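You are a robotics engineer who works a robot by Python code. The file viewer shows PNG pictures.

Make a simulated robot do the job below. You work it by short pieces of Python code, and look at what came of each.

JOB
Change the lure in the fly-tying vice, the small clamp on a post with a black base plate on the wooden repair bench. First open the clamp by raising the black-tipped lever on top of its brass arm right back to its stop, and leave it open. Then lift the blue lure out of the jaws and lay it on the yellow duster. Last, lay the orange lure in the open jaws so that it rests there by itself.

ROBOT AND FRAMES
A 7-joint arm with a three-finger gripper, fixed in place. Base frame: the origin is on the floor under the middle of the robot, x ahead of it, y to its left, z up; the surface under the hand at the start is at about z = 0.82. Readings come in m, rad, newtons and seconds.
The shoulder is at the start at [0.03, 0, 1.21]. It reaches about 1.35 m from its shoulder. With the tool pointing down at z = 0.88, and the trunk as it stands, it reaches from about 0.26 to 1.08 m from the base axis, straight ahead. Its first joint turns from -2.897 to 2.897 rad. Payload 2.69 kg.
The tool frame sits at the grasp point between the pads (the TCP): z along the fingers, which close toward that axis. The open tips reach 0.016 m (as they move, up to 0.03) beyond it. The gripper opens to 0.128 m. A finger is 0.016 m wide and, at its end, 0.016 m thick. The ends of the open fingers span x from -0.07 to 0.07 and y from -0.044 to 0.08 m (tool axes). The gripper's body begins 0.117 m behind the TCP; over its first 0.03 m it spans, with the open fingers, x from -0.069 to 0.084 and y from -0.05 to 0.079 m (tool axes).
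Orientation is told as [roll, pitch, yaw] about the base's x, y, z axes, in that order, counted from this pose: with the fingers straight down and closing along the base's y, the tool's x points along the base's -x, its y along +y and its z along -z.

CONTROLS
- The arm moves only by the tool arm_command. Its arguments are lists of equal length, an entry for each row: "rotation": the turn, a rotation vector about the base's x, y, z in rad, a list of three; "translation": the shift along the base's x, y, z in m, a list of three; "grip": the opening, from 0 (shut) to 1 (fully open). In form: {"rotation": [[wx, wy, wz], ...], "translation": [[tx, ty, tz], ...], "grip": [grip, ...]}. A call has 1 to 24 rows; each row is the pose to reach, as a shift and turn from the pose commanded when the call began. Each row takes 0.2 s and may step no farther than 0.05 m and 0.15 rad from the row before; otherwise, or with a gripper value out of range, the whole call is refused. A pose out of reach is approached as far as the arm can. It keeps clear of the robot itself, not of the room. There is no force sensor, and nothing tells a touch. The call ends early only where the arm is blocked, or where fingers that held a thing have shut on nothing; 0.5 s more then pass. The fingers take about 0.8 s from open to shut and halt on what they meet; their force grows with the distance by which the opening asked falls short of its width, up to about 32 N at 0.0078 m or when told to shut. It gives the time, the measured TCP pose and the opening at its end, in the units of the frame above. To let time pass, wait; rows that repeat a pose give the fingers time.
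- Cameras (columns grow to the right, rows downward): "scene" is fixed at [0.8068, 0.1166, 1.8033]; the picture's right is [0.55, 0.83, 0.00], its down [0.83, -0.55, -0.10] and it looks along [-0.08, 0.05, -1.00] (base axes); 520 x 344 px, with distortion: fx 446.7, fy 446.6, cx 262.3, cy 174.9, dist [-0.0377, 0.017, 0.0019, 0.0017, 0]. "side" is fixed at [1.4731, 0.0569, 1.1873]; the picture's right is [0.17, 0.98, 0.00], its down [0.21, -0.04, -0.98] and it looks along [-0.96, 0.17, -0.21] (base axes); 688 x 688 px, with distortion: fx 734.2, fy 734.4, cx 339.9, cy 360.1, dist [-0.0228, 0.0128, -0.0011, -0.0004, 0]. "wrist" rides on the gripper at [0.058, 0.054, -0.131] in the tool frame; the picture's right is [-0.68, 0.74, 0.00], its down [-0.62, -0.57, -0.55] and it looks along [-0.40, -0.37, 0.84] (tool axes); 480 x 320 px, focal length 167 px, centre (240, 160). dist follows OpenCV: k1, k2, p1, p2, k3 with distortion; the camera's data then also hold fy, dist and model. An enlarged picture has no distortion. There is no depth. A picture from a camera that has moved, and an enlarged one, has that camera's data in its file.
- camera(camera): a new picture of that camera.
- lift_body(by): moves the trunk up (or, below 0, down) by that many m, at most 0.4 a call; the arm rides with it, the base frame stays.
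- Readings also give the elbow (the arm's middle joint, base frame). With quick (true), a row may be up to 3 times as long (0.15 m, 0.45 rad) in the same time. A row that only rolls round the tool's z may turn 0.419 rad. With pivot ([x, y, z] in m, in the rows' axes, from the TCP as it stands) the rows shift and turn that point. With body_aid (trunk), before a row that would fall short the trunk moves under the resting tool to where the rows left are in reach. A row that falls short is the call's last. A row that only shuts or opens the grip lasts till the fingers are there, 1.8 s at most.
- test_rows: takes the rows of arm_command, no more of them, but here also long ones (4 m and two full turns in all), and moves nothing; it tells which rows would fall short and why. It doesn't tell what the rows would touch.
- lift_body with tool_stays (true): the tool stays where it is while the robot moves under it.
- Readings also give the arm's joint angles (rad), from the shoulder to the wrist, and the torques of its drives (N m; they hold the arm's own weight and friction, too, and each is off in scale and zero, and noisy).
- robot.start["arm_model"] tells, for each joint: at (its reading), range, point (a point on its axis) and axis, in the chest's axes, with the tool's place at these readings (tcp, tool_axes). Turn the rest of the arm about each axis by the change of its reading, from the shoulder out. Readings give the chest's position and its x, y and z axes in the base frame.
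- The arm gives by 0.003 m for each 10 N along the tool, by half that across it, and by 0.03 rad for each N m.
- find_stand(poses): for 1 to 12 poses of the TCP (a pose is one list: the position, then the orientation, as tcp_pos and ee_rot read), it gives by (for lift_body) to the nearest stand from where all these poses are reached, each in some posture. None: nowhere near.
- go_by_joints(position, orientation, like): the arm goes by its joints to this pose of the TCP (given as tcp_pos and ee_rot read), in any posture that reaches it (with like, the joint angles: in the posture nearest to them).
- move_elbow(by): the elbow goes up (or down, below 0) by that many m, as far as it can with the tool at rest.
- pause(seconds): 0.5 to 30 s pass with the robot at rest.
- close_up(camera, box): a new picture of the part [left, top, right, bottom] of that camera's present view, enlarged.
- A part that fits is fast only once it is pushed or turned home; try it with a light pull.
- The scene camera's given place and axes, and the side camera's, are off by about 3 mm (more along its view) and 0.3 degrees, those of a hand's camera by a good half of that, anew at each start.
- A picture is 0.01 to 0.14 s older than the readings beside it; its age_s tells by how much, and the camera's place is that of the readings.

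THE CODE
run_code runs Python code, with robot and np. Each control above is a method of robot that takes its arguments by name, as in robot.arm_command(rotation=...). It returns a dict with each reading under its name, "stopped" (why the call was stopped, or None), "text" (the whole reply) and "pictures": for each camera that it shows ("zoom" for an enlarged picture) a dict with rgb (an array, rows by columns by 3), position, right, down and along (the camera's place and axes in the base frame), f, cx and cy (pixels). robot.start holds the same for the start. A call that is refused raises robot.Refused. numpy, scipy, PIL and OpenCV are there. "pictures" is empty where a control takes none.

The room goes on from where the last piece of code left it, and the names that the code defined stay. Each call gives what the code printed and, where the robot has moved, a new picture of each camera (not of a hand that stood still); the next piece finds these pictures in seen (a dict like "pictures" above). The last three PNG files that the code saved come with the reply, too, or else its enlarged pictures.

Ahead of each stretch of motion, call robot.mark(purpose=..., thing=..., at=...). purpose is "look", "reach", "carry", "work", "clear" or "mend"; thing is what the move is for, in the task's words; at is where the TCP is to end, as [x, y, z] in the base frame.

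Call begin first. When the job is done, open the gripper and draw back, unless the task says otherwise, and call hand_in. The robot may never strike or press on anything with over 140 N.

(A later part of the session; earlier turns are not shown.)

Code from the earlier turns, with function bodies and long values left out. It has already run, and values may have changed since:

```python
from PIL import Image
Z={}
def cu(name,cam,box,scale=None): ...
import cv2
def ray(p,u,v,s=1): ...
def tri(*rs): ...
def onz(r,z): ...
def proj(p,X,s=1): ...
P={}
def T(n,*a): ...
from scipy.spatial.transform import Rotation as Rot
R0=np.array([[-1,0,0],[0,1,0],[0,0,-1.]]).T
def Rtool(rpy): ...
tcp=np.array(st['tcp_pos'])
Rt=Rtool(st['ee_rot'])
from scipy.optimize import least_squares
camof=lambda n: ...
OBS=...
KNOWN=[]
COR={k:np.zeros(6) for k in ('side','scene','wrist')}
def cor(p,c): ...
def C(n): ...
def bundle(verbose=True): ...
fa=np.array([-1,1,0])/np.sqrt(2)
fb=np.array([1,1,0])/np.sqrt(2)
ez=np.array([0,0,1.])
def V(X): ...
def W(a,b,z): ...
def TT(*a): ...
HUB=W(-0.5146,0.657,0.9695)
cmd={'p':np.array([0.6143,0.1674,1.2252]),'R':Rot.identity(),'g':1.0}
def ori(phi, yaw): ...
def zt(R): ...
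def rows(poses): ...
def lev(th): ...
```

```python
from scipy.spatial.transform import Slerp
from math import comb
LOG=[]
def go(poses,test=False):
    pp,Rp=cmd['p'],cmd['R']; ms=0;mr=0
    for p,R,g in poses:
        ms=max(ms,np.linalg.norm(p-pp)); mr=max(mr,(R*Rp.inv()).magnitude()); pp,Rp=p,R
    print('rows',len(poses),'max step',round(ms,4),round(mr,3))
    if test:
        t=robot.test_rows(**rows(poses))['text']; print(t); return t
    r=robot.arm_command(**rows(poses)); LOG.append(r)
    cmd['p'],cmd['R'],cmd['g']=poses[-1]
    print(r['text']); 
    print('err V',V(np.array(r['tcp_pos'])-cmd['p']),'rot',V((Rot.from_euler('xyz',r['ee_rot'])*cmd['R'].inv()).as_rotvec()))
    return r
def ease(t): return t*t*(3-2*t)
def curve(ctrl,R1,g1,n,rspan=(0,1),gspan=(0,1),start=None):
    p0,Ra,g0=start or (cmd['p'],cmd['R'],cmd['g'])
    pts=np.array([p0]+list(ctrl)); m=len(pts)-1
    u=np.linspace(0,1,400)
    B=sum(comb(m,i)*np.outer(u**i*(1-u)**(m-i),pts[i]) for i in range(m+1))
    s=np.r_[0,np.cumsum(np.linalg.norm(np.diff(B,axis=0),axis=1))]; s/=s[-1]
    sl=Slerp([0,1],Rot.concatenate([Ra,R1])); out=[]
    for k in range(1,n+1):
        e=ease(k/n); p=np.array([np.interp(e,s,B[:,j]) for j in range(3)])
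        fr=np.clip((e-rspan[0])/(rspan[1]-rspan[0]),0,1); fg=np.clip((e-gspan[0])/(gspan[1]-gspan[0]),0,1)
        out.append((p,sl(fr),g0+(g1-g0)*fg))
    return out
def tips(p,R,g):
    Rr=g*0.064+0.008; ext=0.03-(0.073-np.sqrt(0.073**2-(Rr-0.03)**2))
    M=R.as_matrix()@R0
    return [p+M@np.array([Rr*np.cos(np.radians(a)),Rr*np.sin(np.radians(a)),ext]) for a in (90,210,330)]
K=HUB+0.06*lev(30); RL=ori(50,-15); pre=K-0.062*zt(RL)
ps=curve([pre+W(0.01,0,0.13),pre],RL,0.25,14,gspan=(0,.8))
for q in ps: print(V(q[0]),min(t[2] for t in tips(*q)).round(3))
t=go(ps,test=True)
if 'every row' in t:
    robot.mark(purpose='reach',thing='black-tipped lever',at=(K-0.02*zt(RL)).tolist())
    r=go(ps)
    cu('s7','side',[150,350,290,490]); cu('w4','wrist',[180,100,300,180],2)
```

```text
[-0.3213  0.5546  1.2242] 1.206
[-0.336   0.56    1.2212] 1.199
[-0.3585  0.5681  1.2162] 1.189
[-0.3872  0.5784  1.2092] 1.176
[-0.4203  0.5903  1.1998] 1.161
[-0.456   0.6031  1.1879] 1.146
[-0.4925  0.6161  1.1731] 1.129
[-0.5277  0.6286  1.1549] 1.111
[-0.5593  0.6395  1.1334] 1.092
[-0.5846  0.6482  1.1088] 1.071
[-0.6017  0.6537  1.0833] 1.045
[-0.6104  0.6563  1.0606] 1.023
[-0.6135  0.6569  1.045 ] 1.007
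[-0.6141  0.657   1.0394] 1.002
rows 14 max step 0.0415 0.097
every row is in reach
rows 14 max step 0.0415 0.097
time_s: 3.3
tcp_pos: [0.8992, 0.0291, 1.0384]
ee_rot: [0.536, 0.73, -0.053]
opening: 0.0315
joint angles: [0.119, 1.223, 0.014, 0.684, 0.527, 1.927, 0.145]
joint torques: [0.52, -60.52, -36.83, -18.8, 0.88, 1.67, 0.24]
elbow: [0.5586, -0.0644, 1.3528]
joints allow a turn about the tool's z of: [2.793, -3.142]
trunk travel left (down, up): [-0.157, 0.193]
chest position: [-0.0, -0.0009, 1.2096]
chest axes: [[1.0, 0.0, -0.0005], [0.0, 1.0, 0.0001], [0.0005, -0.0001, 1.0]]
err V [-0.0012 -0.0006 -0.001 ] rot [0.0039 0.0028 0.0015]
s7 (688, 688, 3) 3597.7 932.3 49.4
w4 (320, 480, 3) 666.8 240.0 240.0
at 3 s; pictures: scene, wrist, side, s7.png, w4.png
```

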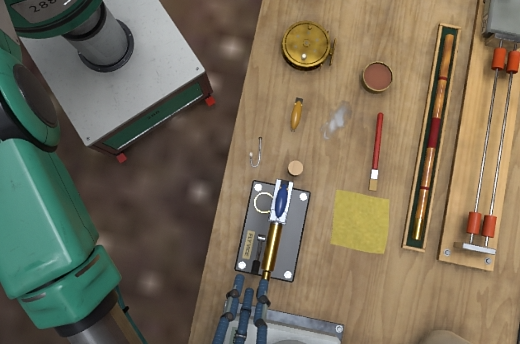

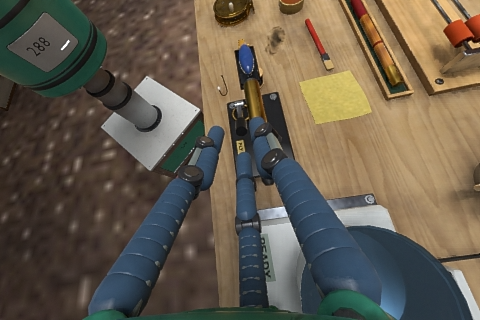

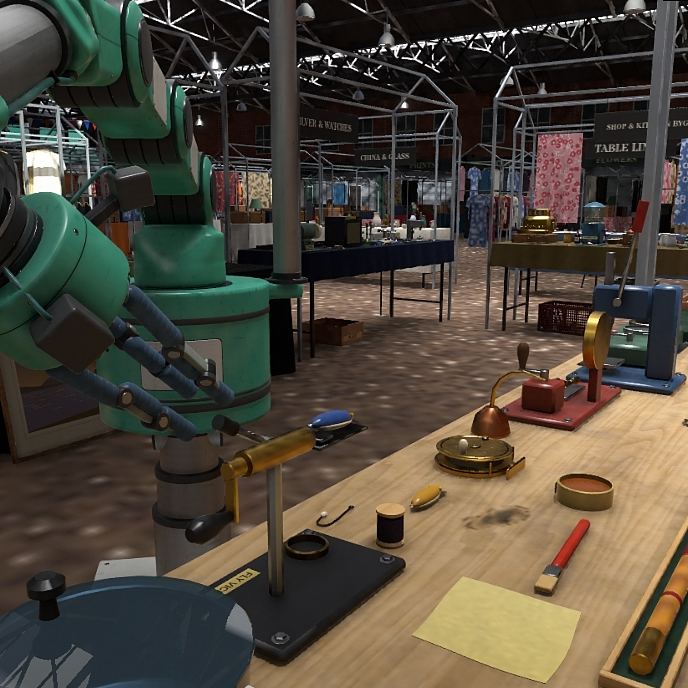

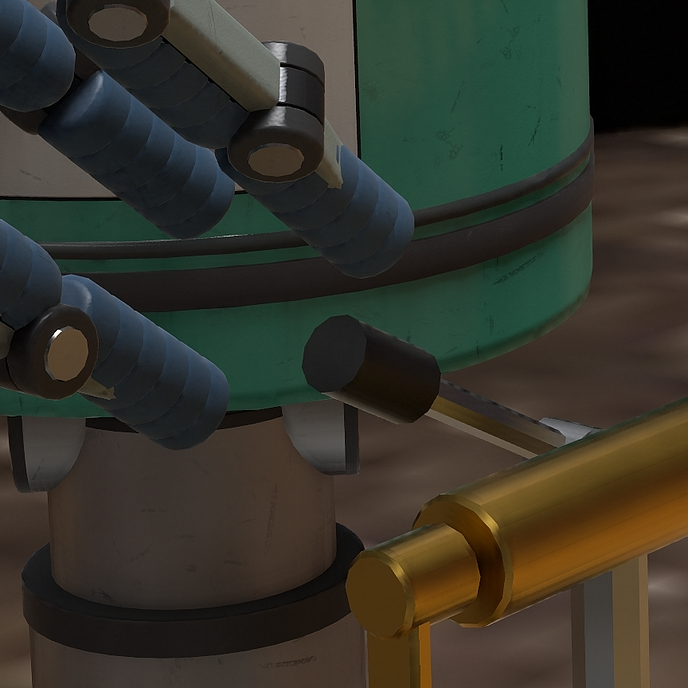

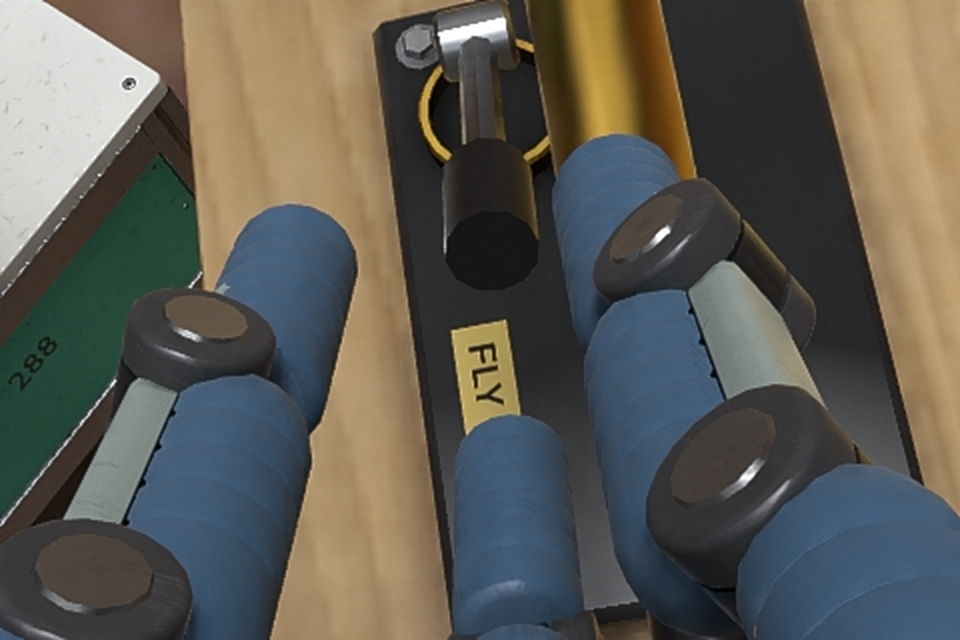

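```python
def circ(c,n,rad,k=40):
    n=n/np.linalg.norm(n); u=np.cross(n,[0.3,0.5,0.81]);u/=np.linalg.norm(u);v=np.cross(n,u)
    return [c+rad*(np.cos(t)*u+np.sin(t)*v) for t in np.linspace(0,2*np.pi,k)]
def overlay(n,curves,s=1,out=None):
    im=np.array(Image.fromarray(Z[n]['rgb']).resize((Z[n]['rgb'].shape[1]*s,Z[n]['rgb'].shape[0]*s),Image.LANCZOS)); c=C(n)
    for cv in curves:
        pts=np.array([proj(c,X,s) for X in cv]); cv2.polylines(im,[np.round(pts*16).astype(np.int32)],False,(255,40,40),1,cv2.LINE_AA,4)
    Image.fromarray(im).save(out or n+'_o.png')
def meas(r): return np.array(r['tcp_pos']),Rot.from_euler('xyz',r['ee_rot']),r['opening']/0.128
def fcurves(r):
    m=meas(r); return [circ(t,zt(m[1]),0.008) for t in tips(*m)]
def lcurves(th): return [circ(HUB+0.07*lev(th),lev(th),0.007),circ(HUB+0.05*lev(th),lev(th),0.007),[HUB,HUB+0.07*lev(th)],circ(HUB+0.007*fb,fb,0.0065),circ(HUB-0.007*fb,fb,0.0065)]
cu('t6','scene',[200,230,320,310],2)
cs=fcurves(r)+lcurves(30)
overlay('s7',cs);overlay('w4',cs,2);overlay('t6',cs,2)
```

```text
t6 (347, 520, 3) 1926.2 270.4 -237.5
at 3 s; pictures: s7_o.png, w4_o.png, t6_o.png
```

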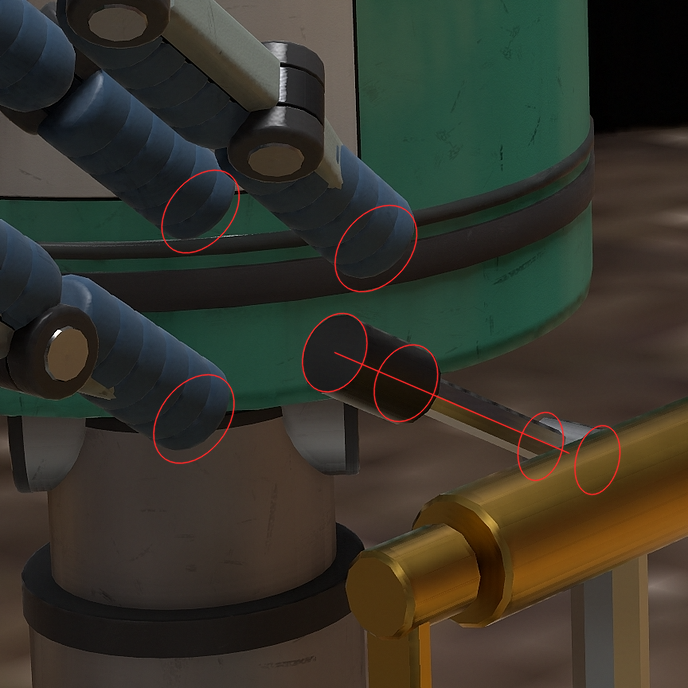

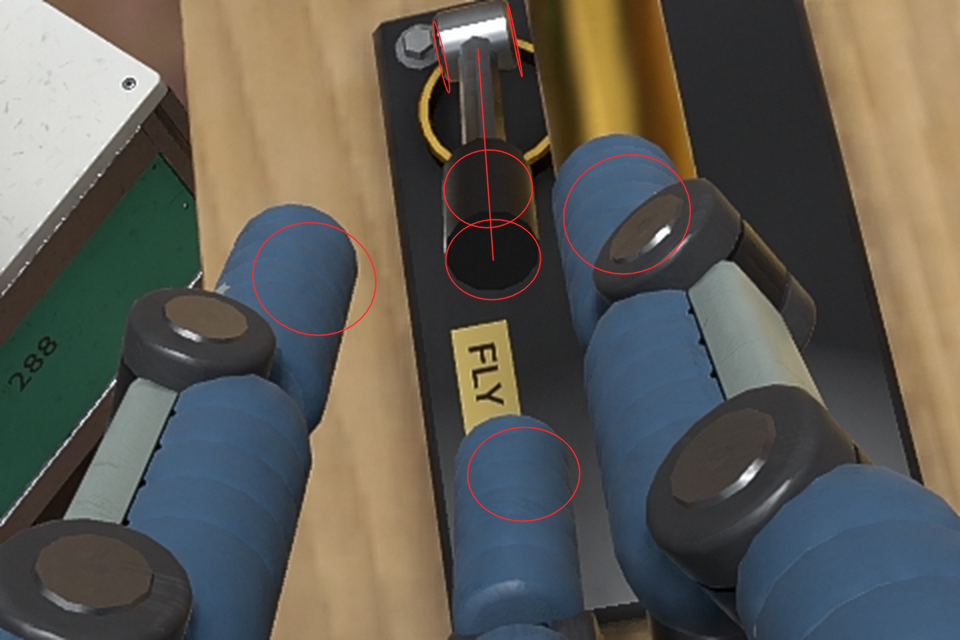

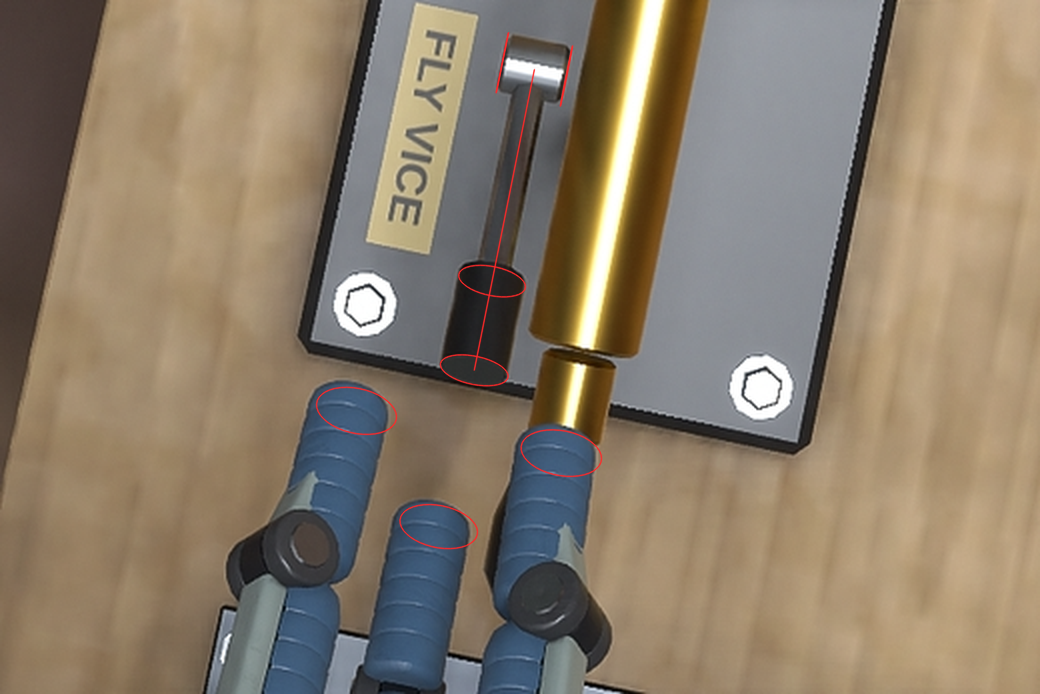

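```python
OFF=W(0,0.0014,0)
gp=K-0.020*zt(RL)+OFF
ps=curve([gp],RL,0.22,5)
ps+=[(gp,RL,0.0128/0.128)]
robot.mark(purpose='reach',thing='black-tipped lever',at=gp.tolist())
r=go(ps)
cu('s8','side',[170,340,380,550]); cu('w5','wrist',[180,100,300,180],2)
overlay('s8',lcurves(30))
```

```text
rows 6 max step 0.0124 0.0
time_s: 5.5
tcp_pos: [0.8767, 0.0542, 1.013]
ee_rot: [0.539, 0.731, -0.051]
opening: 0.0155
joint angles: [0.098, 1.154, 0.072, 0.794, 0.527, 1.834, 0.11]
joint torques: [1.14, -56.53, -35.22, -17.83, 0.7, 1.15, 0.24]
elbow: [0.5549, -0.0514, 1.3734]
joints allow a turn about the tool's z of: [2.793, -3.142]
trunk travel left (down, up): [-0.157, 0.193]
chest position: [-0.0005, -0.0008, 1.2096]
chest axes: [[1.0, 0.0, -0.0001], [0.0, 1.0, 0.0], [0.0001, 0.0, 1.0]]
err V [ 0.0003 -0.0002  0.0006] rot [0.0029 0.005  0.0015]
s8 (688, 688, 3) 2398.0 556.3 65.6
w5 (320, 480, 3) 666.8 240.0 240.0
at 6 s; pictures: scene, wrist, side, s8.png, w5.png, s8_o.png
```

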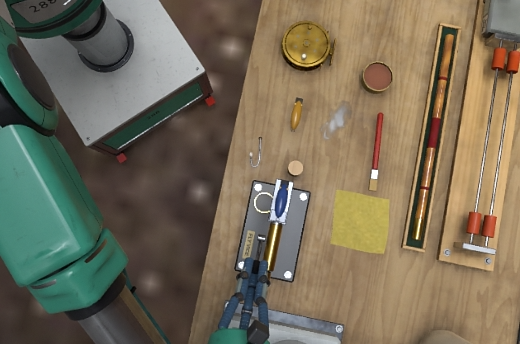

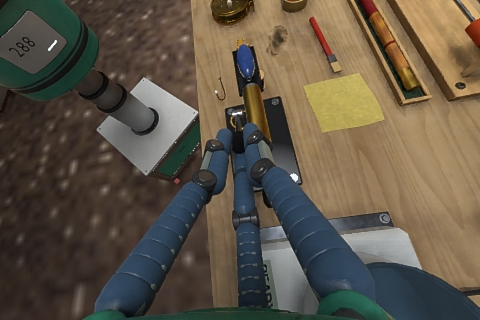

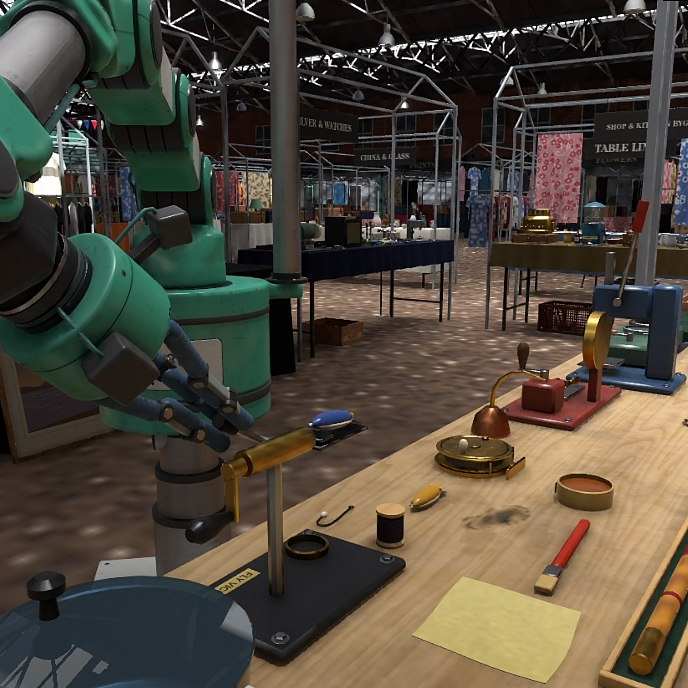

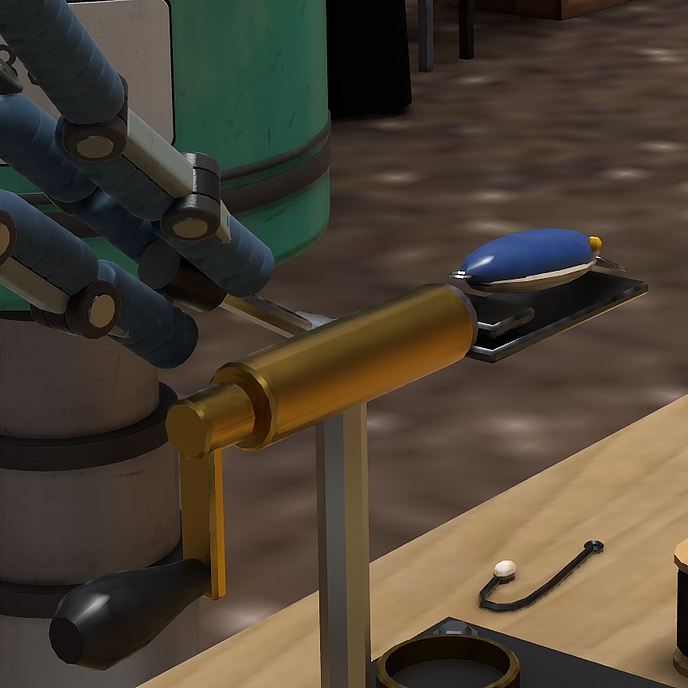

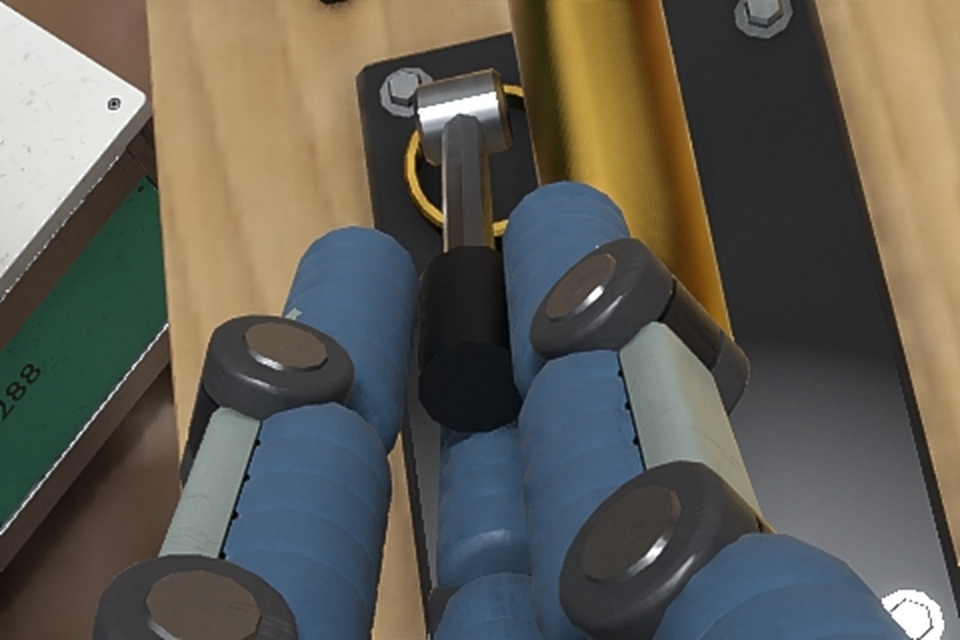

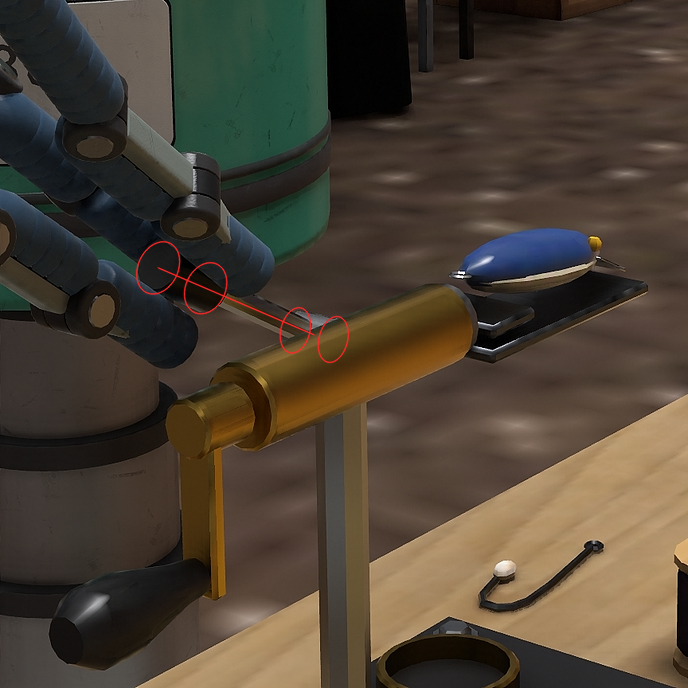

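```python
GL=0.0128/0.128
def levpose(th):
    mis=10*np.clip((70-th)/40,0,1); R=ori(90-th-mis,-15)
    return (HUB+0.06*lev(th)-0.020*zt(R)+OFF,R,GL)
ps=[levpose(30+46*ease(k/11)) for k in range(1,12)]
robot.mark(purpose='work',thing='black-tipped lever',at=ps[-1][0].tolist())
r=go(ps)
cu('s9','side',[220,350,380,510]); cu('w6','wrist',[180,90,300,170],2)
overlay('s9',lcurves(76))
```

```text
rows 11 max step 0.0082 0.082
time_s: 8.0
tcp_pos: [0.8426, 0.0892, 1.0469]
ee_rot: [0.122, 0.211, -0.247]
opening: 0.0139
joint angles: [-0.047, 0.665, 0.234, 1.262, 0.194, 1.155, 0.215]
joint torques: [-0.95, -49.09, -35.21, -19.21, 0.72, 0.47, 0.24]
elbow: [0.4447, 0.0179, 1.5614]
joints allow a turn about the tool's z of: [2.793, -3.142]
trunk travel left (down, up): [-0.157, 0.193]
chest position: [-0.0005, -0.0007, 1.2096]
chest axes: [[1.0, 0.0, -0.0001], [0.0, 1.0, -0.0001], [0.0001, 0.0001, 1.0]]
err V [ 0.0012  0.0005 -0.0002] rot [ 0.0017 -0.0011  0.0021]
s9 (688, 688, 3) 3151.7 515.5 43.1
w6 (320, 480, 3) 666.8 240.0 280.0
at 8 s; pictures: scene, wrist, side, s9.png, w6.png, s9_o.png
```

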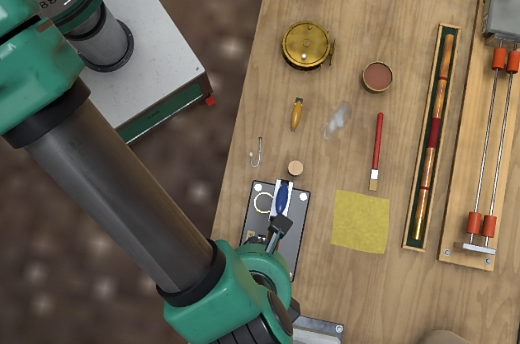

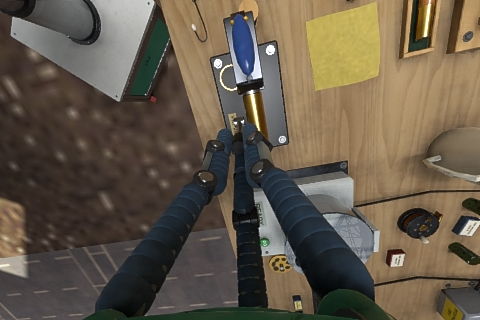

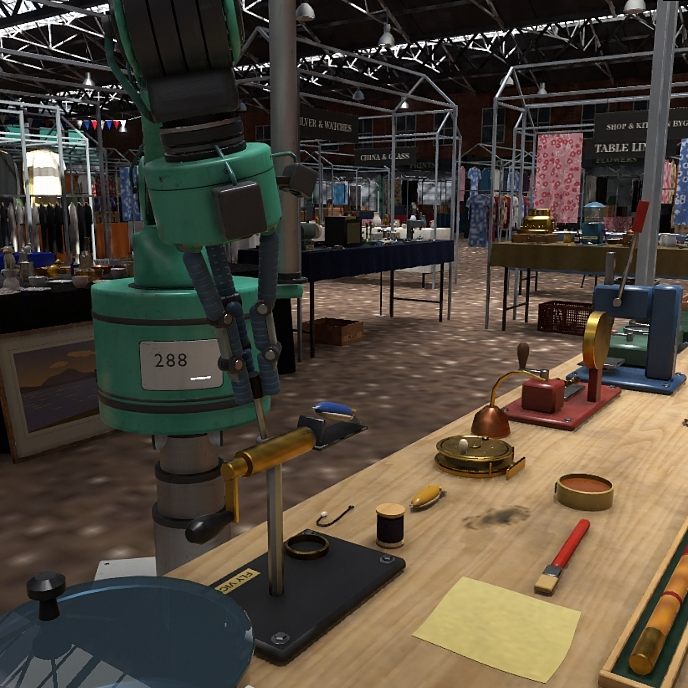

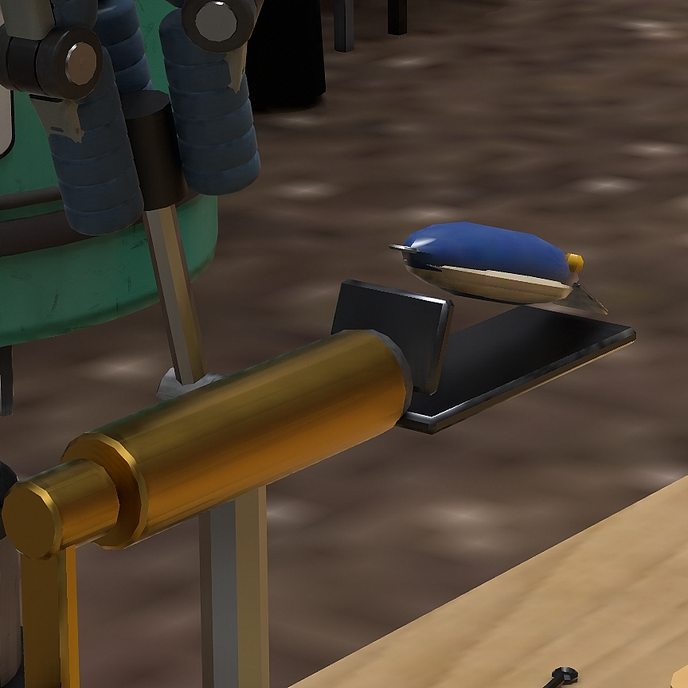

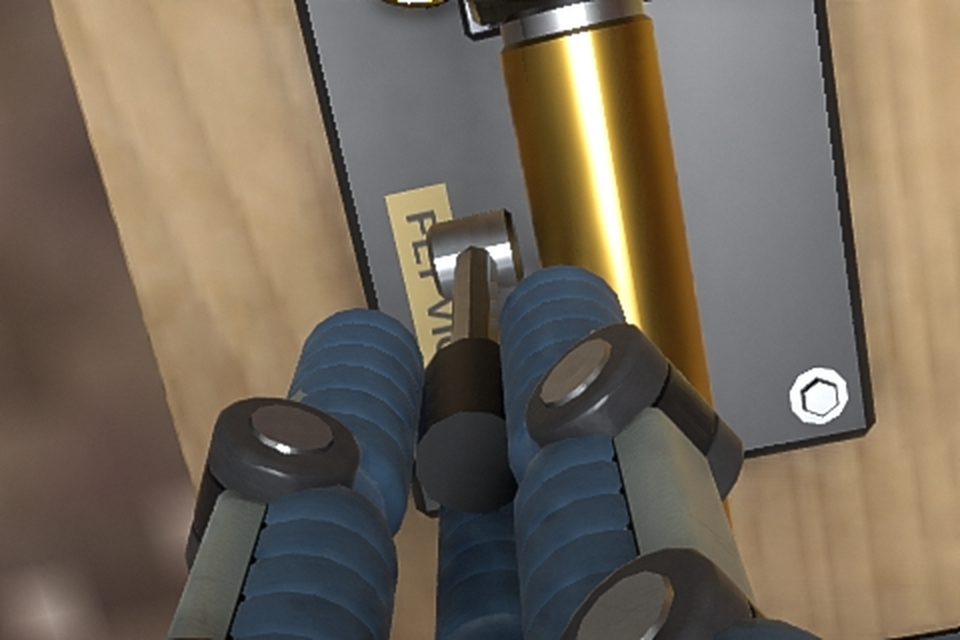

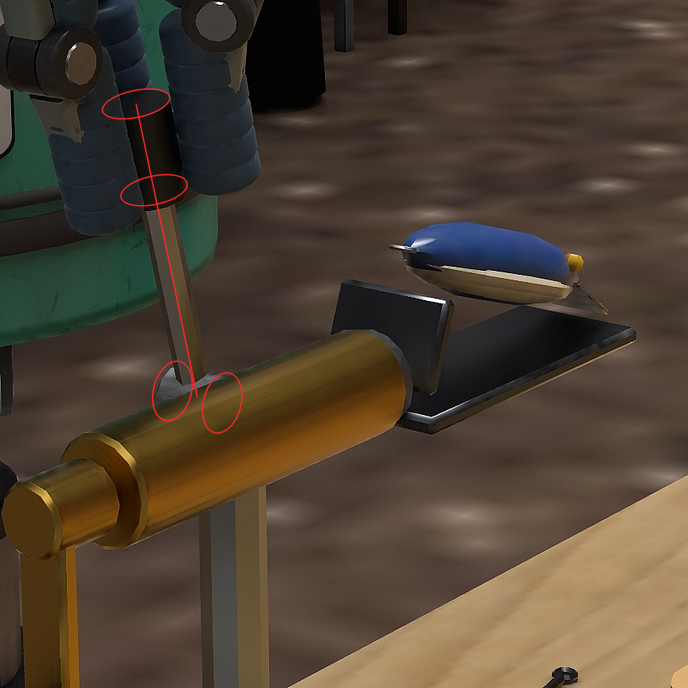

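```python
cu('s10','side',[270,370,385,485]); cu('t7','scene',[240,173,326,230],2); cu('w7','wrist',[170,5,320,105],2)
```

```text
s10 (688, 688, 3) 4385.8 418.0 -59.2
t7 (347, 520, 3) 2700.1 135.0 12.3
w7 (320, 480, 3) 533.4 224.0 496.0
at 8 s; pictures: s10.png, t7.png, w7.png
```

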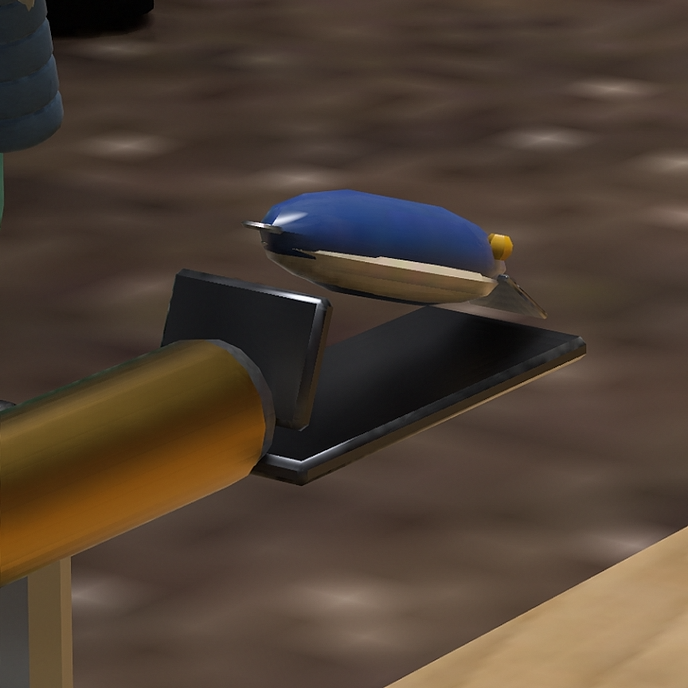

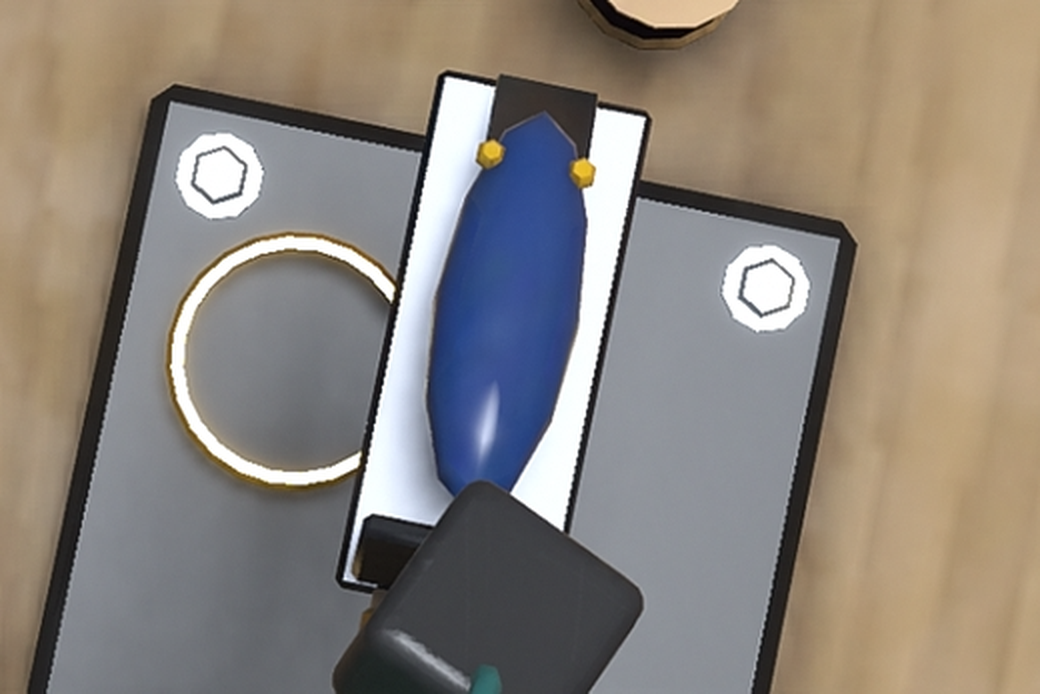

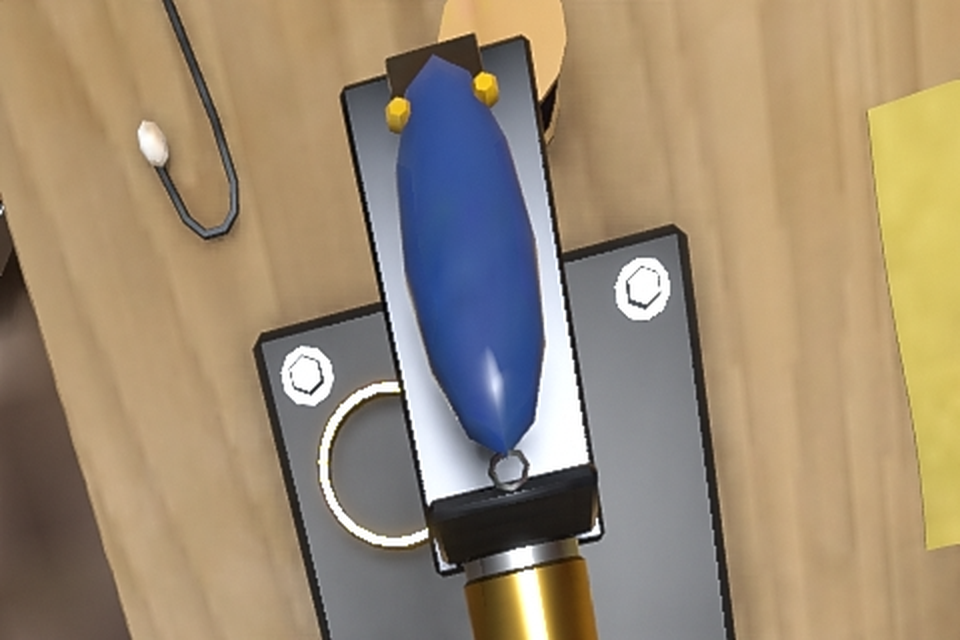

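```python
TH=76
def levstep(th1,n=4):
    global TH,r
    ps=[levpose(TH+(th1-TH)*ease(k/n)) for k in range(1,n+1)]
    robot.mark(purpose='work',thing='black-tipped lever',at=ps[-1][0].tolist())
    r=go(ps); TH=th1
    cu('s9','side',[220,350,380,510]); cu('w6','wrist',[180,90,300,170],2)
    overlay('s9',lcurves(TH))
levstep(84)
```

```text
rows 4 max step 0.0038 0.048
time_s: 9.2
tcp_pos: [0.8352, 0.095, 1.0488]
ee_rot: [0.053, 0.089, -0.257]
opening: 0.0139
joint angles: [-0.091, 0.585, 0.265, 1.344, 0.094, 1.014, 0.298]
joint torques: [0.05, -47.06, -33.78, -17.58, 0.11, 0.54, 0.26]
elbow: [0.4172, 0.0359, 1.5864]
joints allow a turn about the tool's z of: [2.618, -3.316]
trunk travel left (down, up): [-0.157, 0.193]
chest position: [-0.0002, -0.0008, 1.2096]
chest axes: [[1.0, 0.0, -0.0004], [0.0, 1.0, 0.0], [0.0004, 0.0, 1.0]]
err V [-0.0004 -0.0006 -0.0003] rot [-0.0013 -0.0012  0.0024]
s9 (688, 688, 3) 3151.7 515.5 43.1
w6 (320, 480, 3) 666.8 240.0 280.0
at 9 s; pictures: scene, wrist, side, s9.png, w6.png, s9_o.png
```

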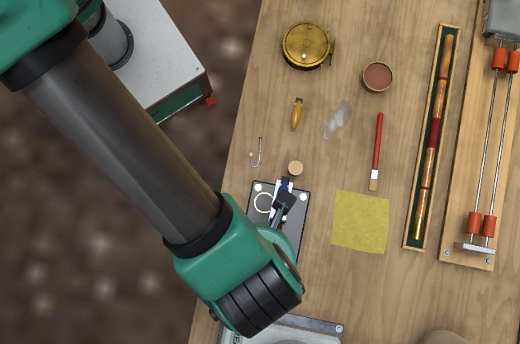

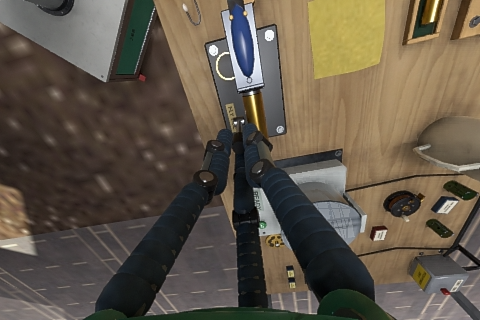

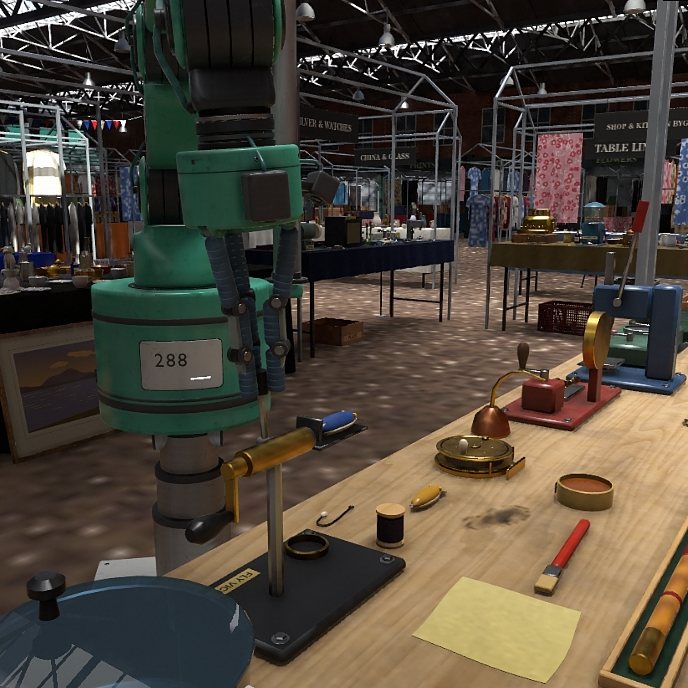

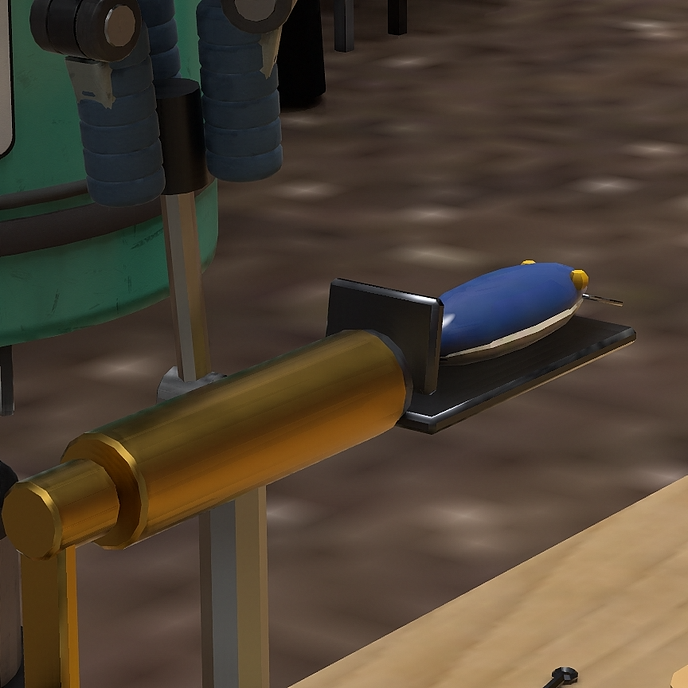

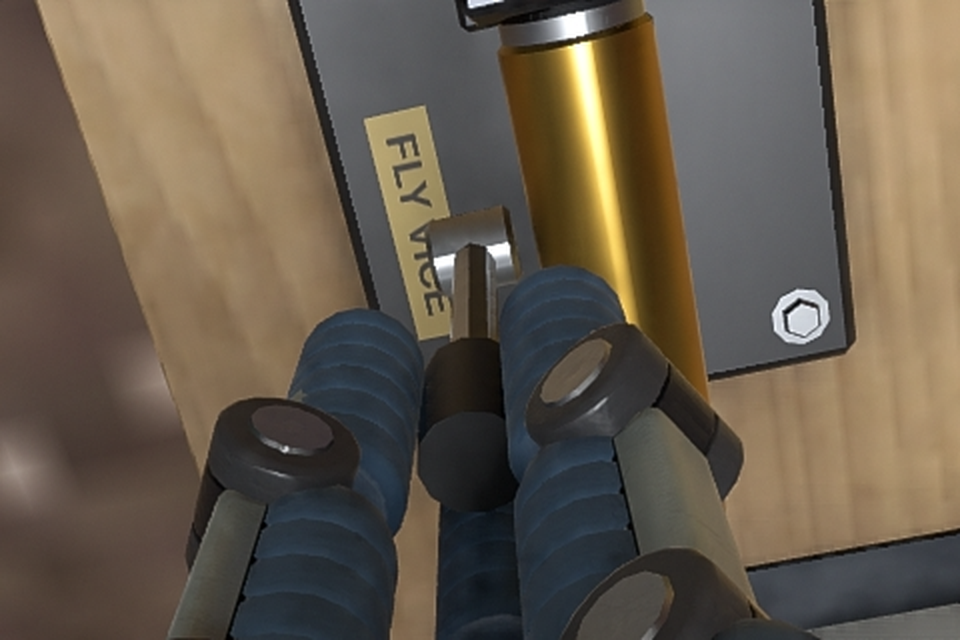

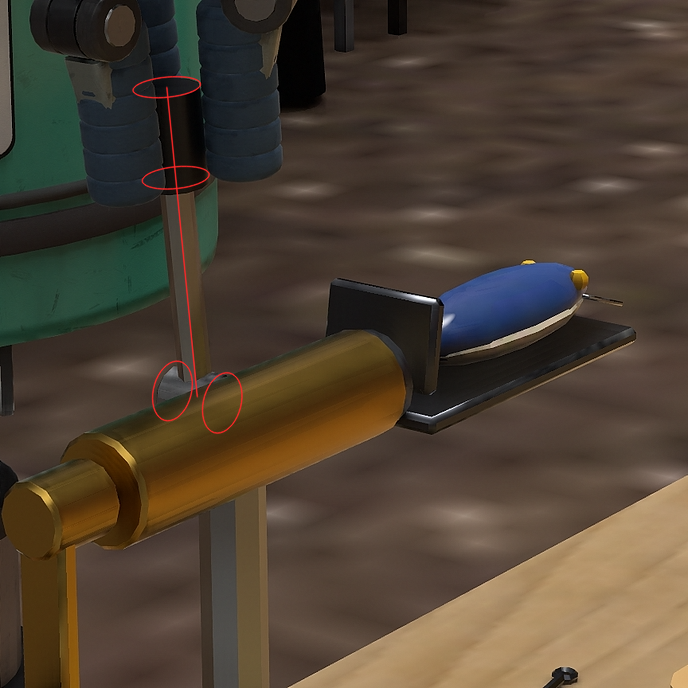

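```python
levstep(92)
```

```text
rows 4 max step 0.0038 0.048
time_s: 10.4
tcp_pos: [0.8289, 0.1031, 1.0478]
ee_rot: [-0.021, -0.029, -0.261]
opening: 0.0139
joint angles: [-0.138, 0.508, 0.323, 1.395, -0.04, 0.895, 0.424]
joint torques: [-7.67, -44.55, -31.98, -16.05, 2.21, 1.08, 0.16]
elbow: [0.397, 0.0508, 1.6035]
joints allow a turn about the tool's z of: [2.443, -3.316]
trunk travel left (down, up): [-0.157, 0.193]
chest position: [-0.0002, -0.0012, 1.2096]
chest axes: [[1.0, 0.0, -0.0003], [0.0, 1.0, 0.0004], [0.0003, -0.0004, 1.0]]
err V [-0.0014  0.0006 -0.0017] rot [ 0.0037 -0.0007  0.0004]
s9 (688, 688, 3) 3151.7 515.5 43.1
w6 (320, 480, 3) 666.8 240.0 280.0
at 10 s; pictures: scene, wrist, side, s9.png, w6.png, s9_o.png
```

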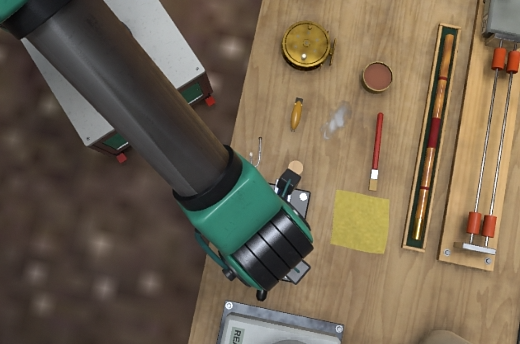

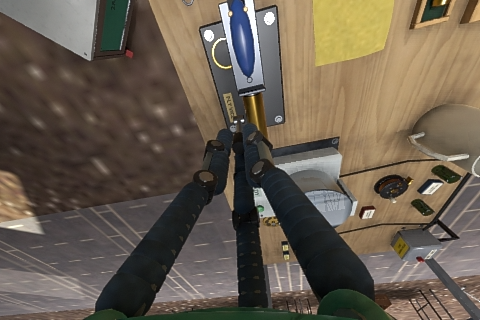

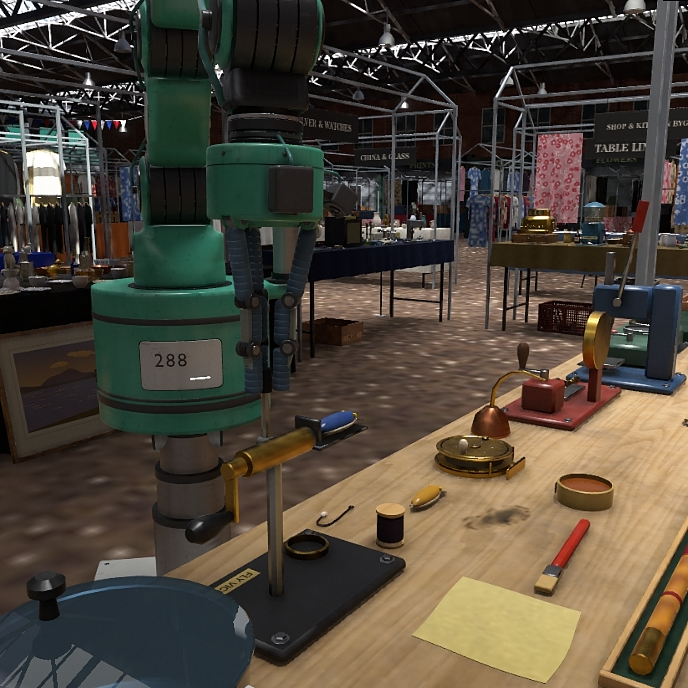

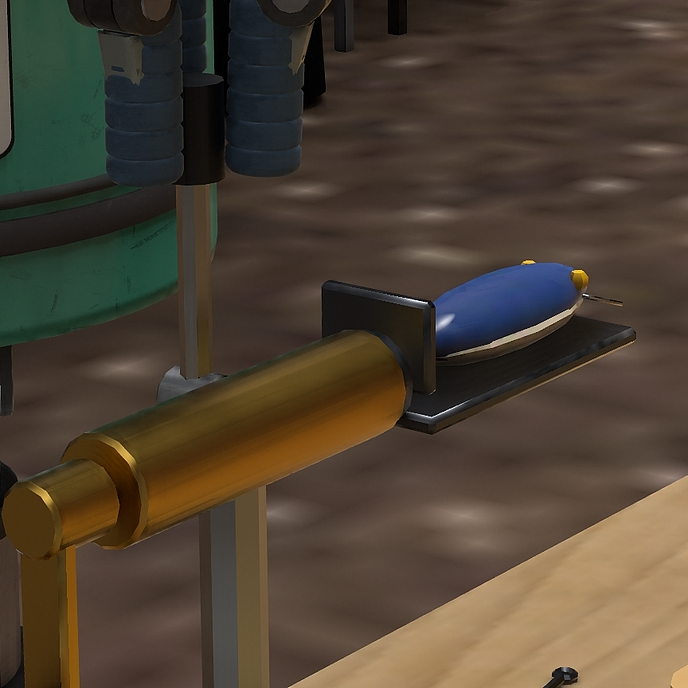

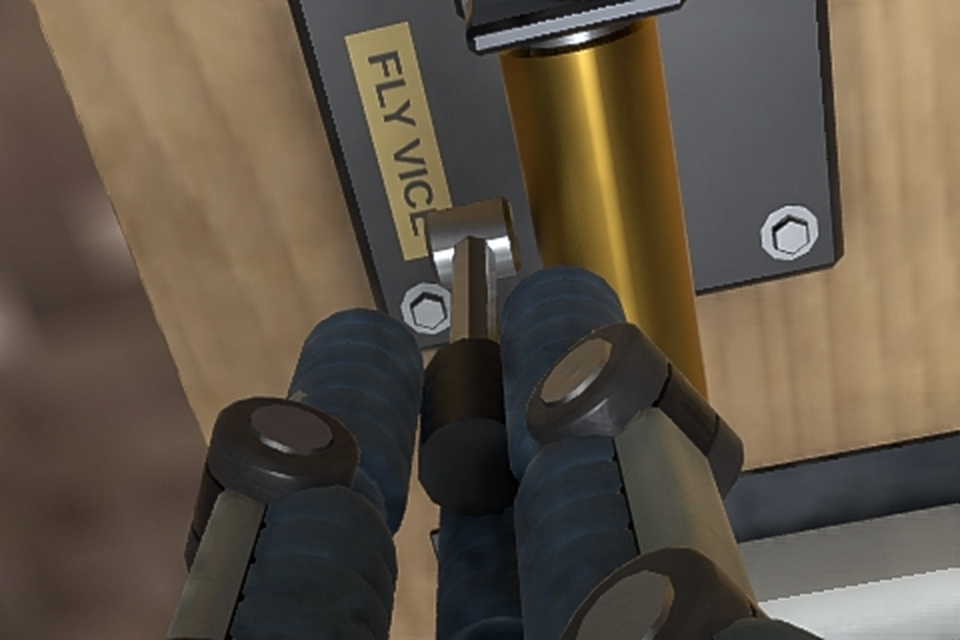

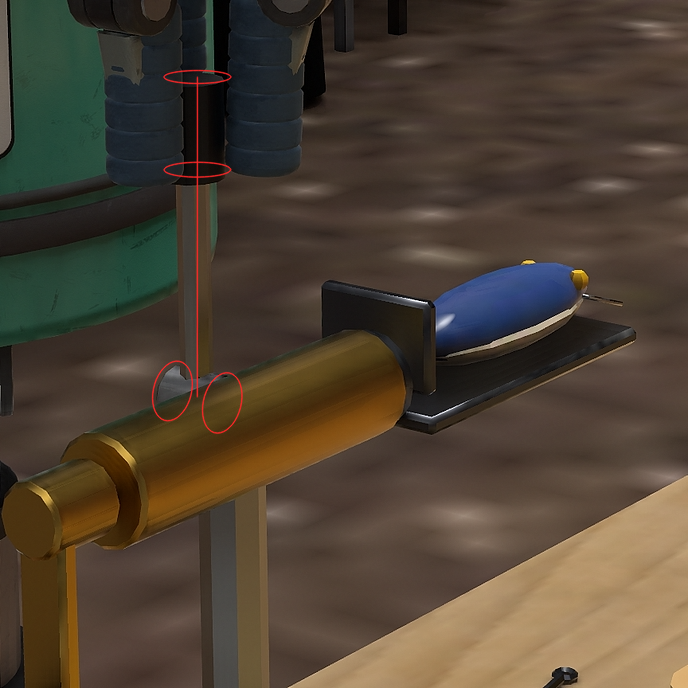

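```python
before=Z['s9']['rgb'].copy()
levstep(94.5,2)
after=Z['s9']['rgb']
Image.fromarray(np.hstack([before[40:440,130:470],after[40:440,130:470]])).resize((1360,800),Image.LANCZOS).save('cmp.png')
```

```text
rows 2 max step 0.0017 0.022
time_s: 11.2
tcp_pos: [0.8282, 0.1022, 1.0486]
ee_rot: [-0.037, -0.073, -0.264]
opening: 0.0148
joint angles: [-0.15, 0.487, 0.335, 1.417, -0.084, 0.85, 0.469]
joint torques: [-9.8, -45.84, -32.18, -14.47, 2.73, 2.61, 0.15]
elbow: [0.3854, 0.0584, 1.6088]
joints allow a turn about the tool's z of: [2.443, -3.316]
trunk travel left (down, up): [-0.157, 0.193]
chest position: [0.0009, -0.0002, 1.2115]
chest axes: [[1.0, 0.0, -0.0007], [0.0, 1.0, 0.0004], [0.0007, -0.0004, 1.0]]
err V [-0.005  -0.0005 -0.0007] rot [-0.0045 -0.0032 -0.0034]
s9 (688, 688, 3) 3151.7 515.5 43.1
w6 (320, 480, 3) 666.8 240.0 280.0
at 11 s; pictures: scene, wrist, side, w6.png, s9_o.png, cmp.png
```

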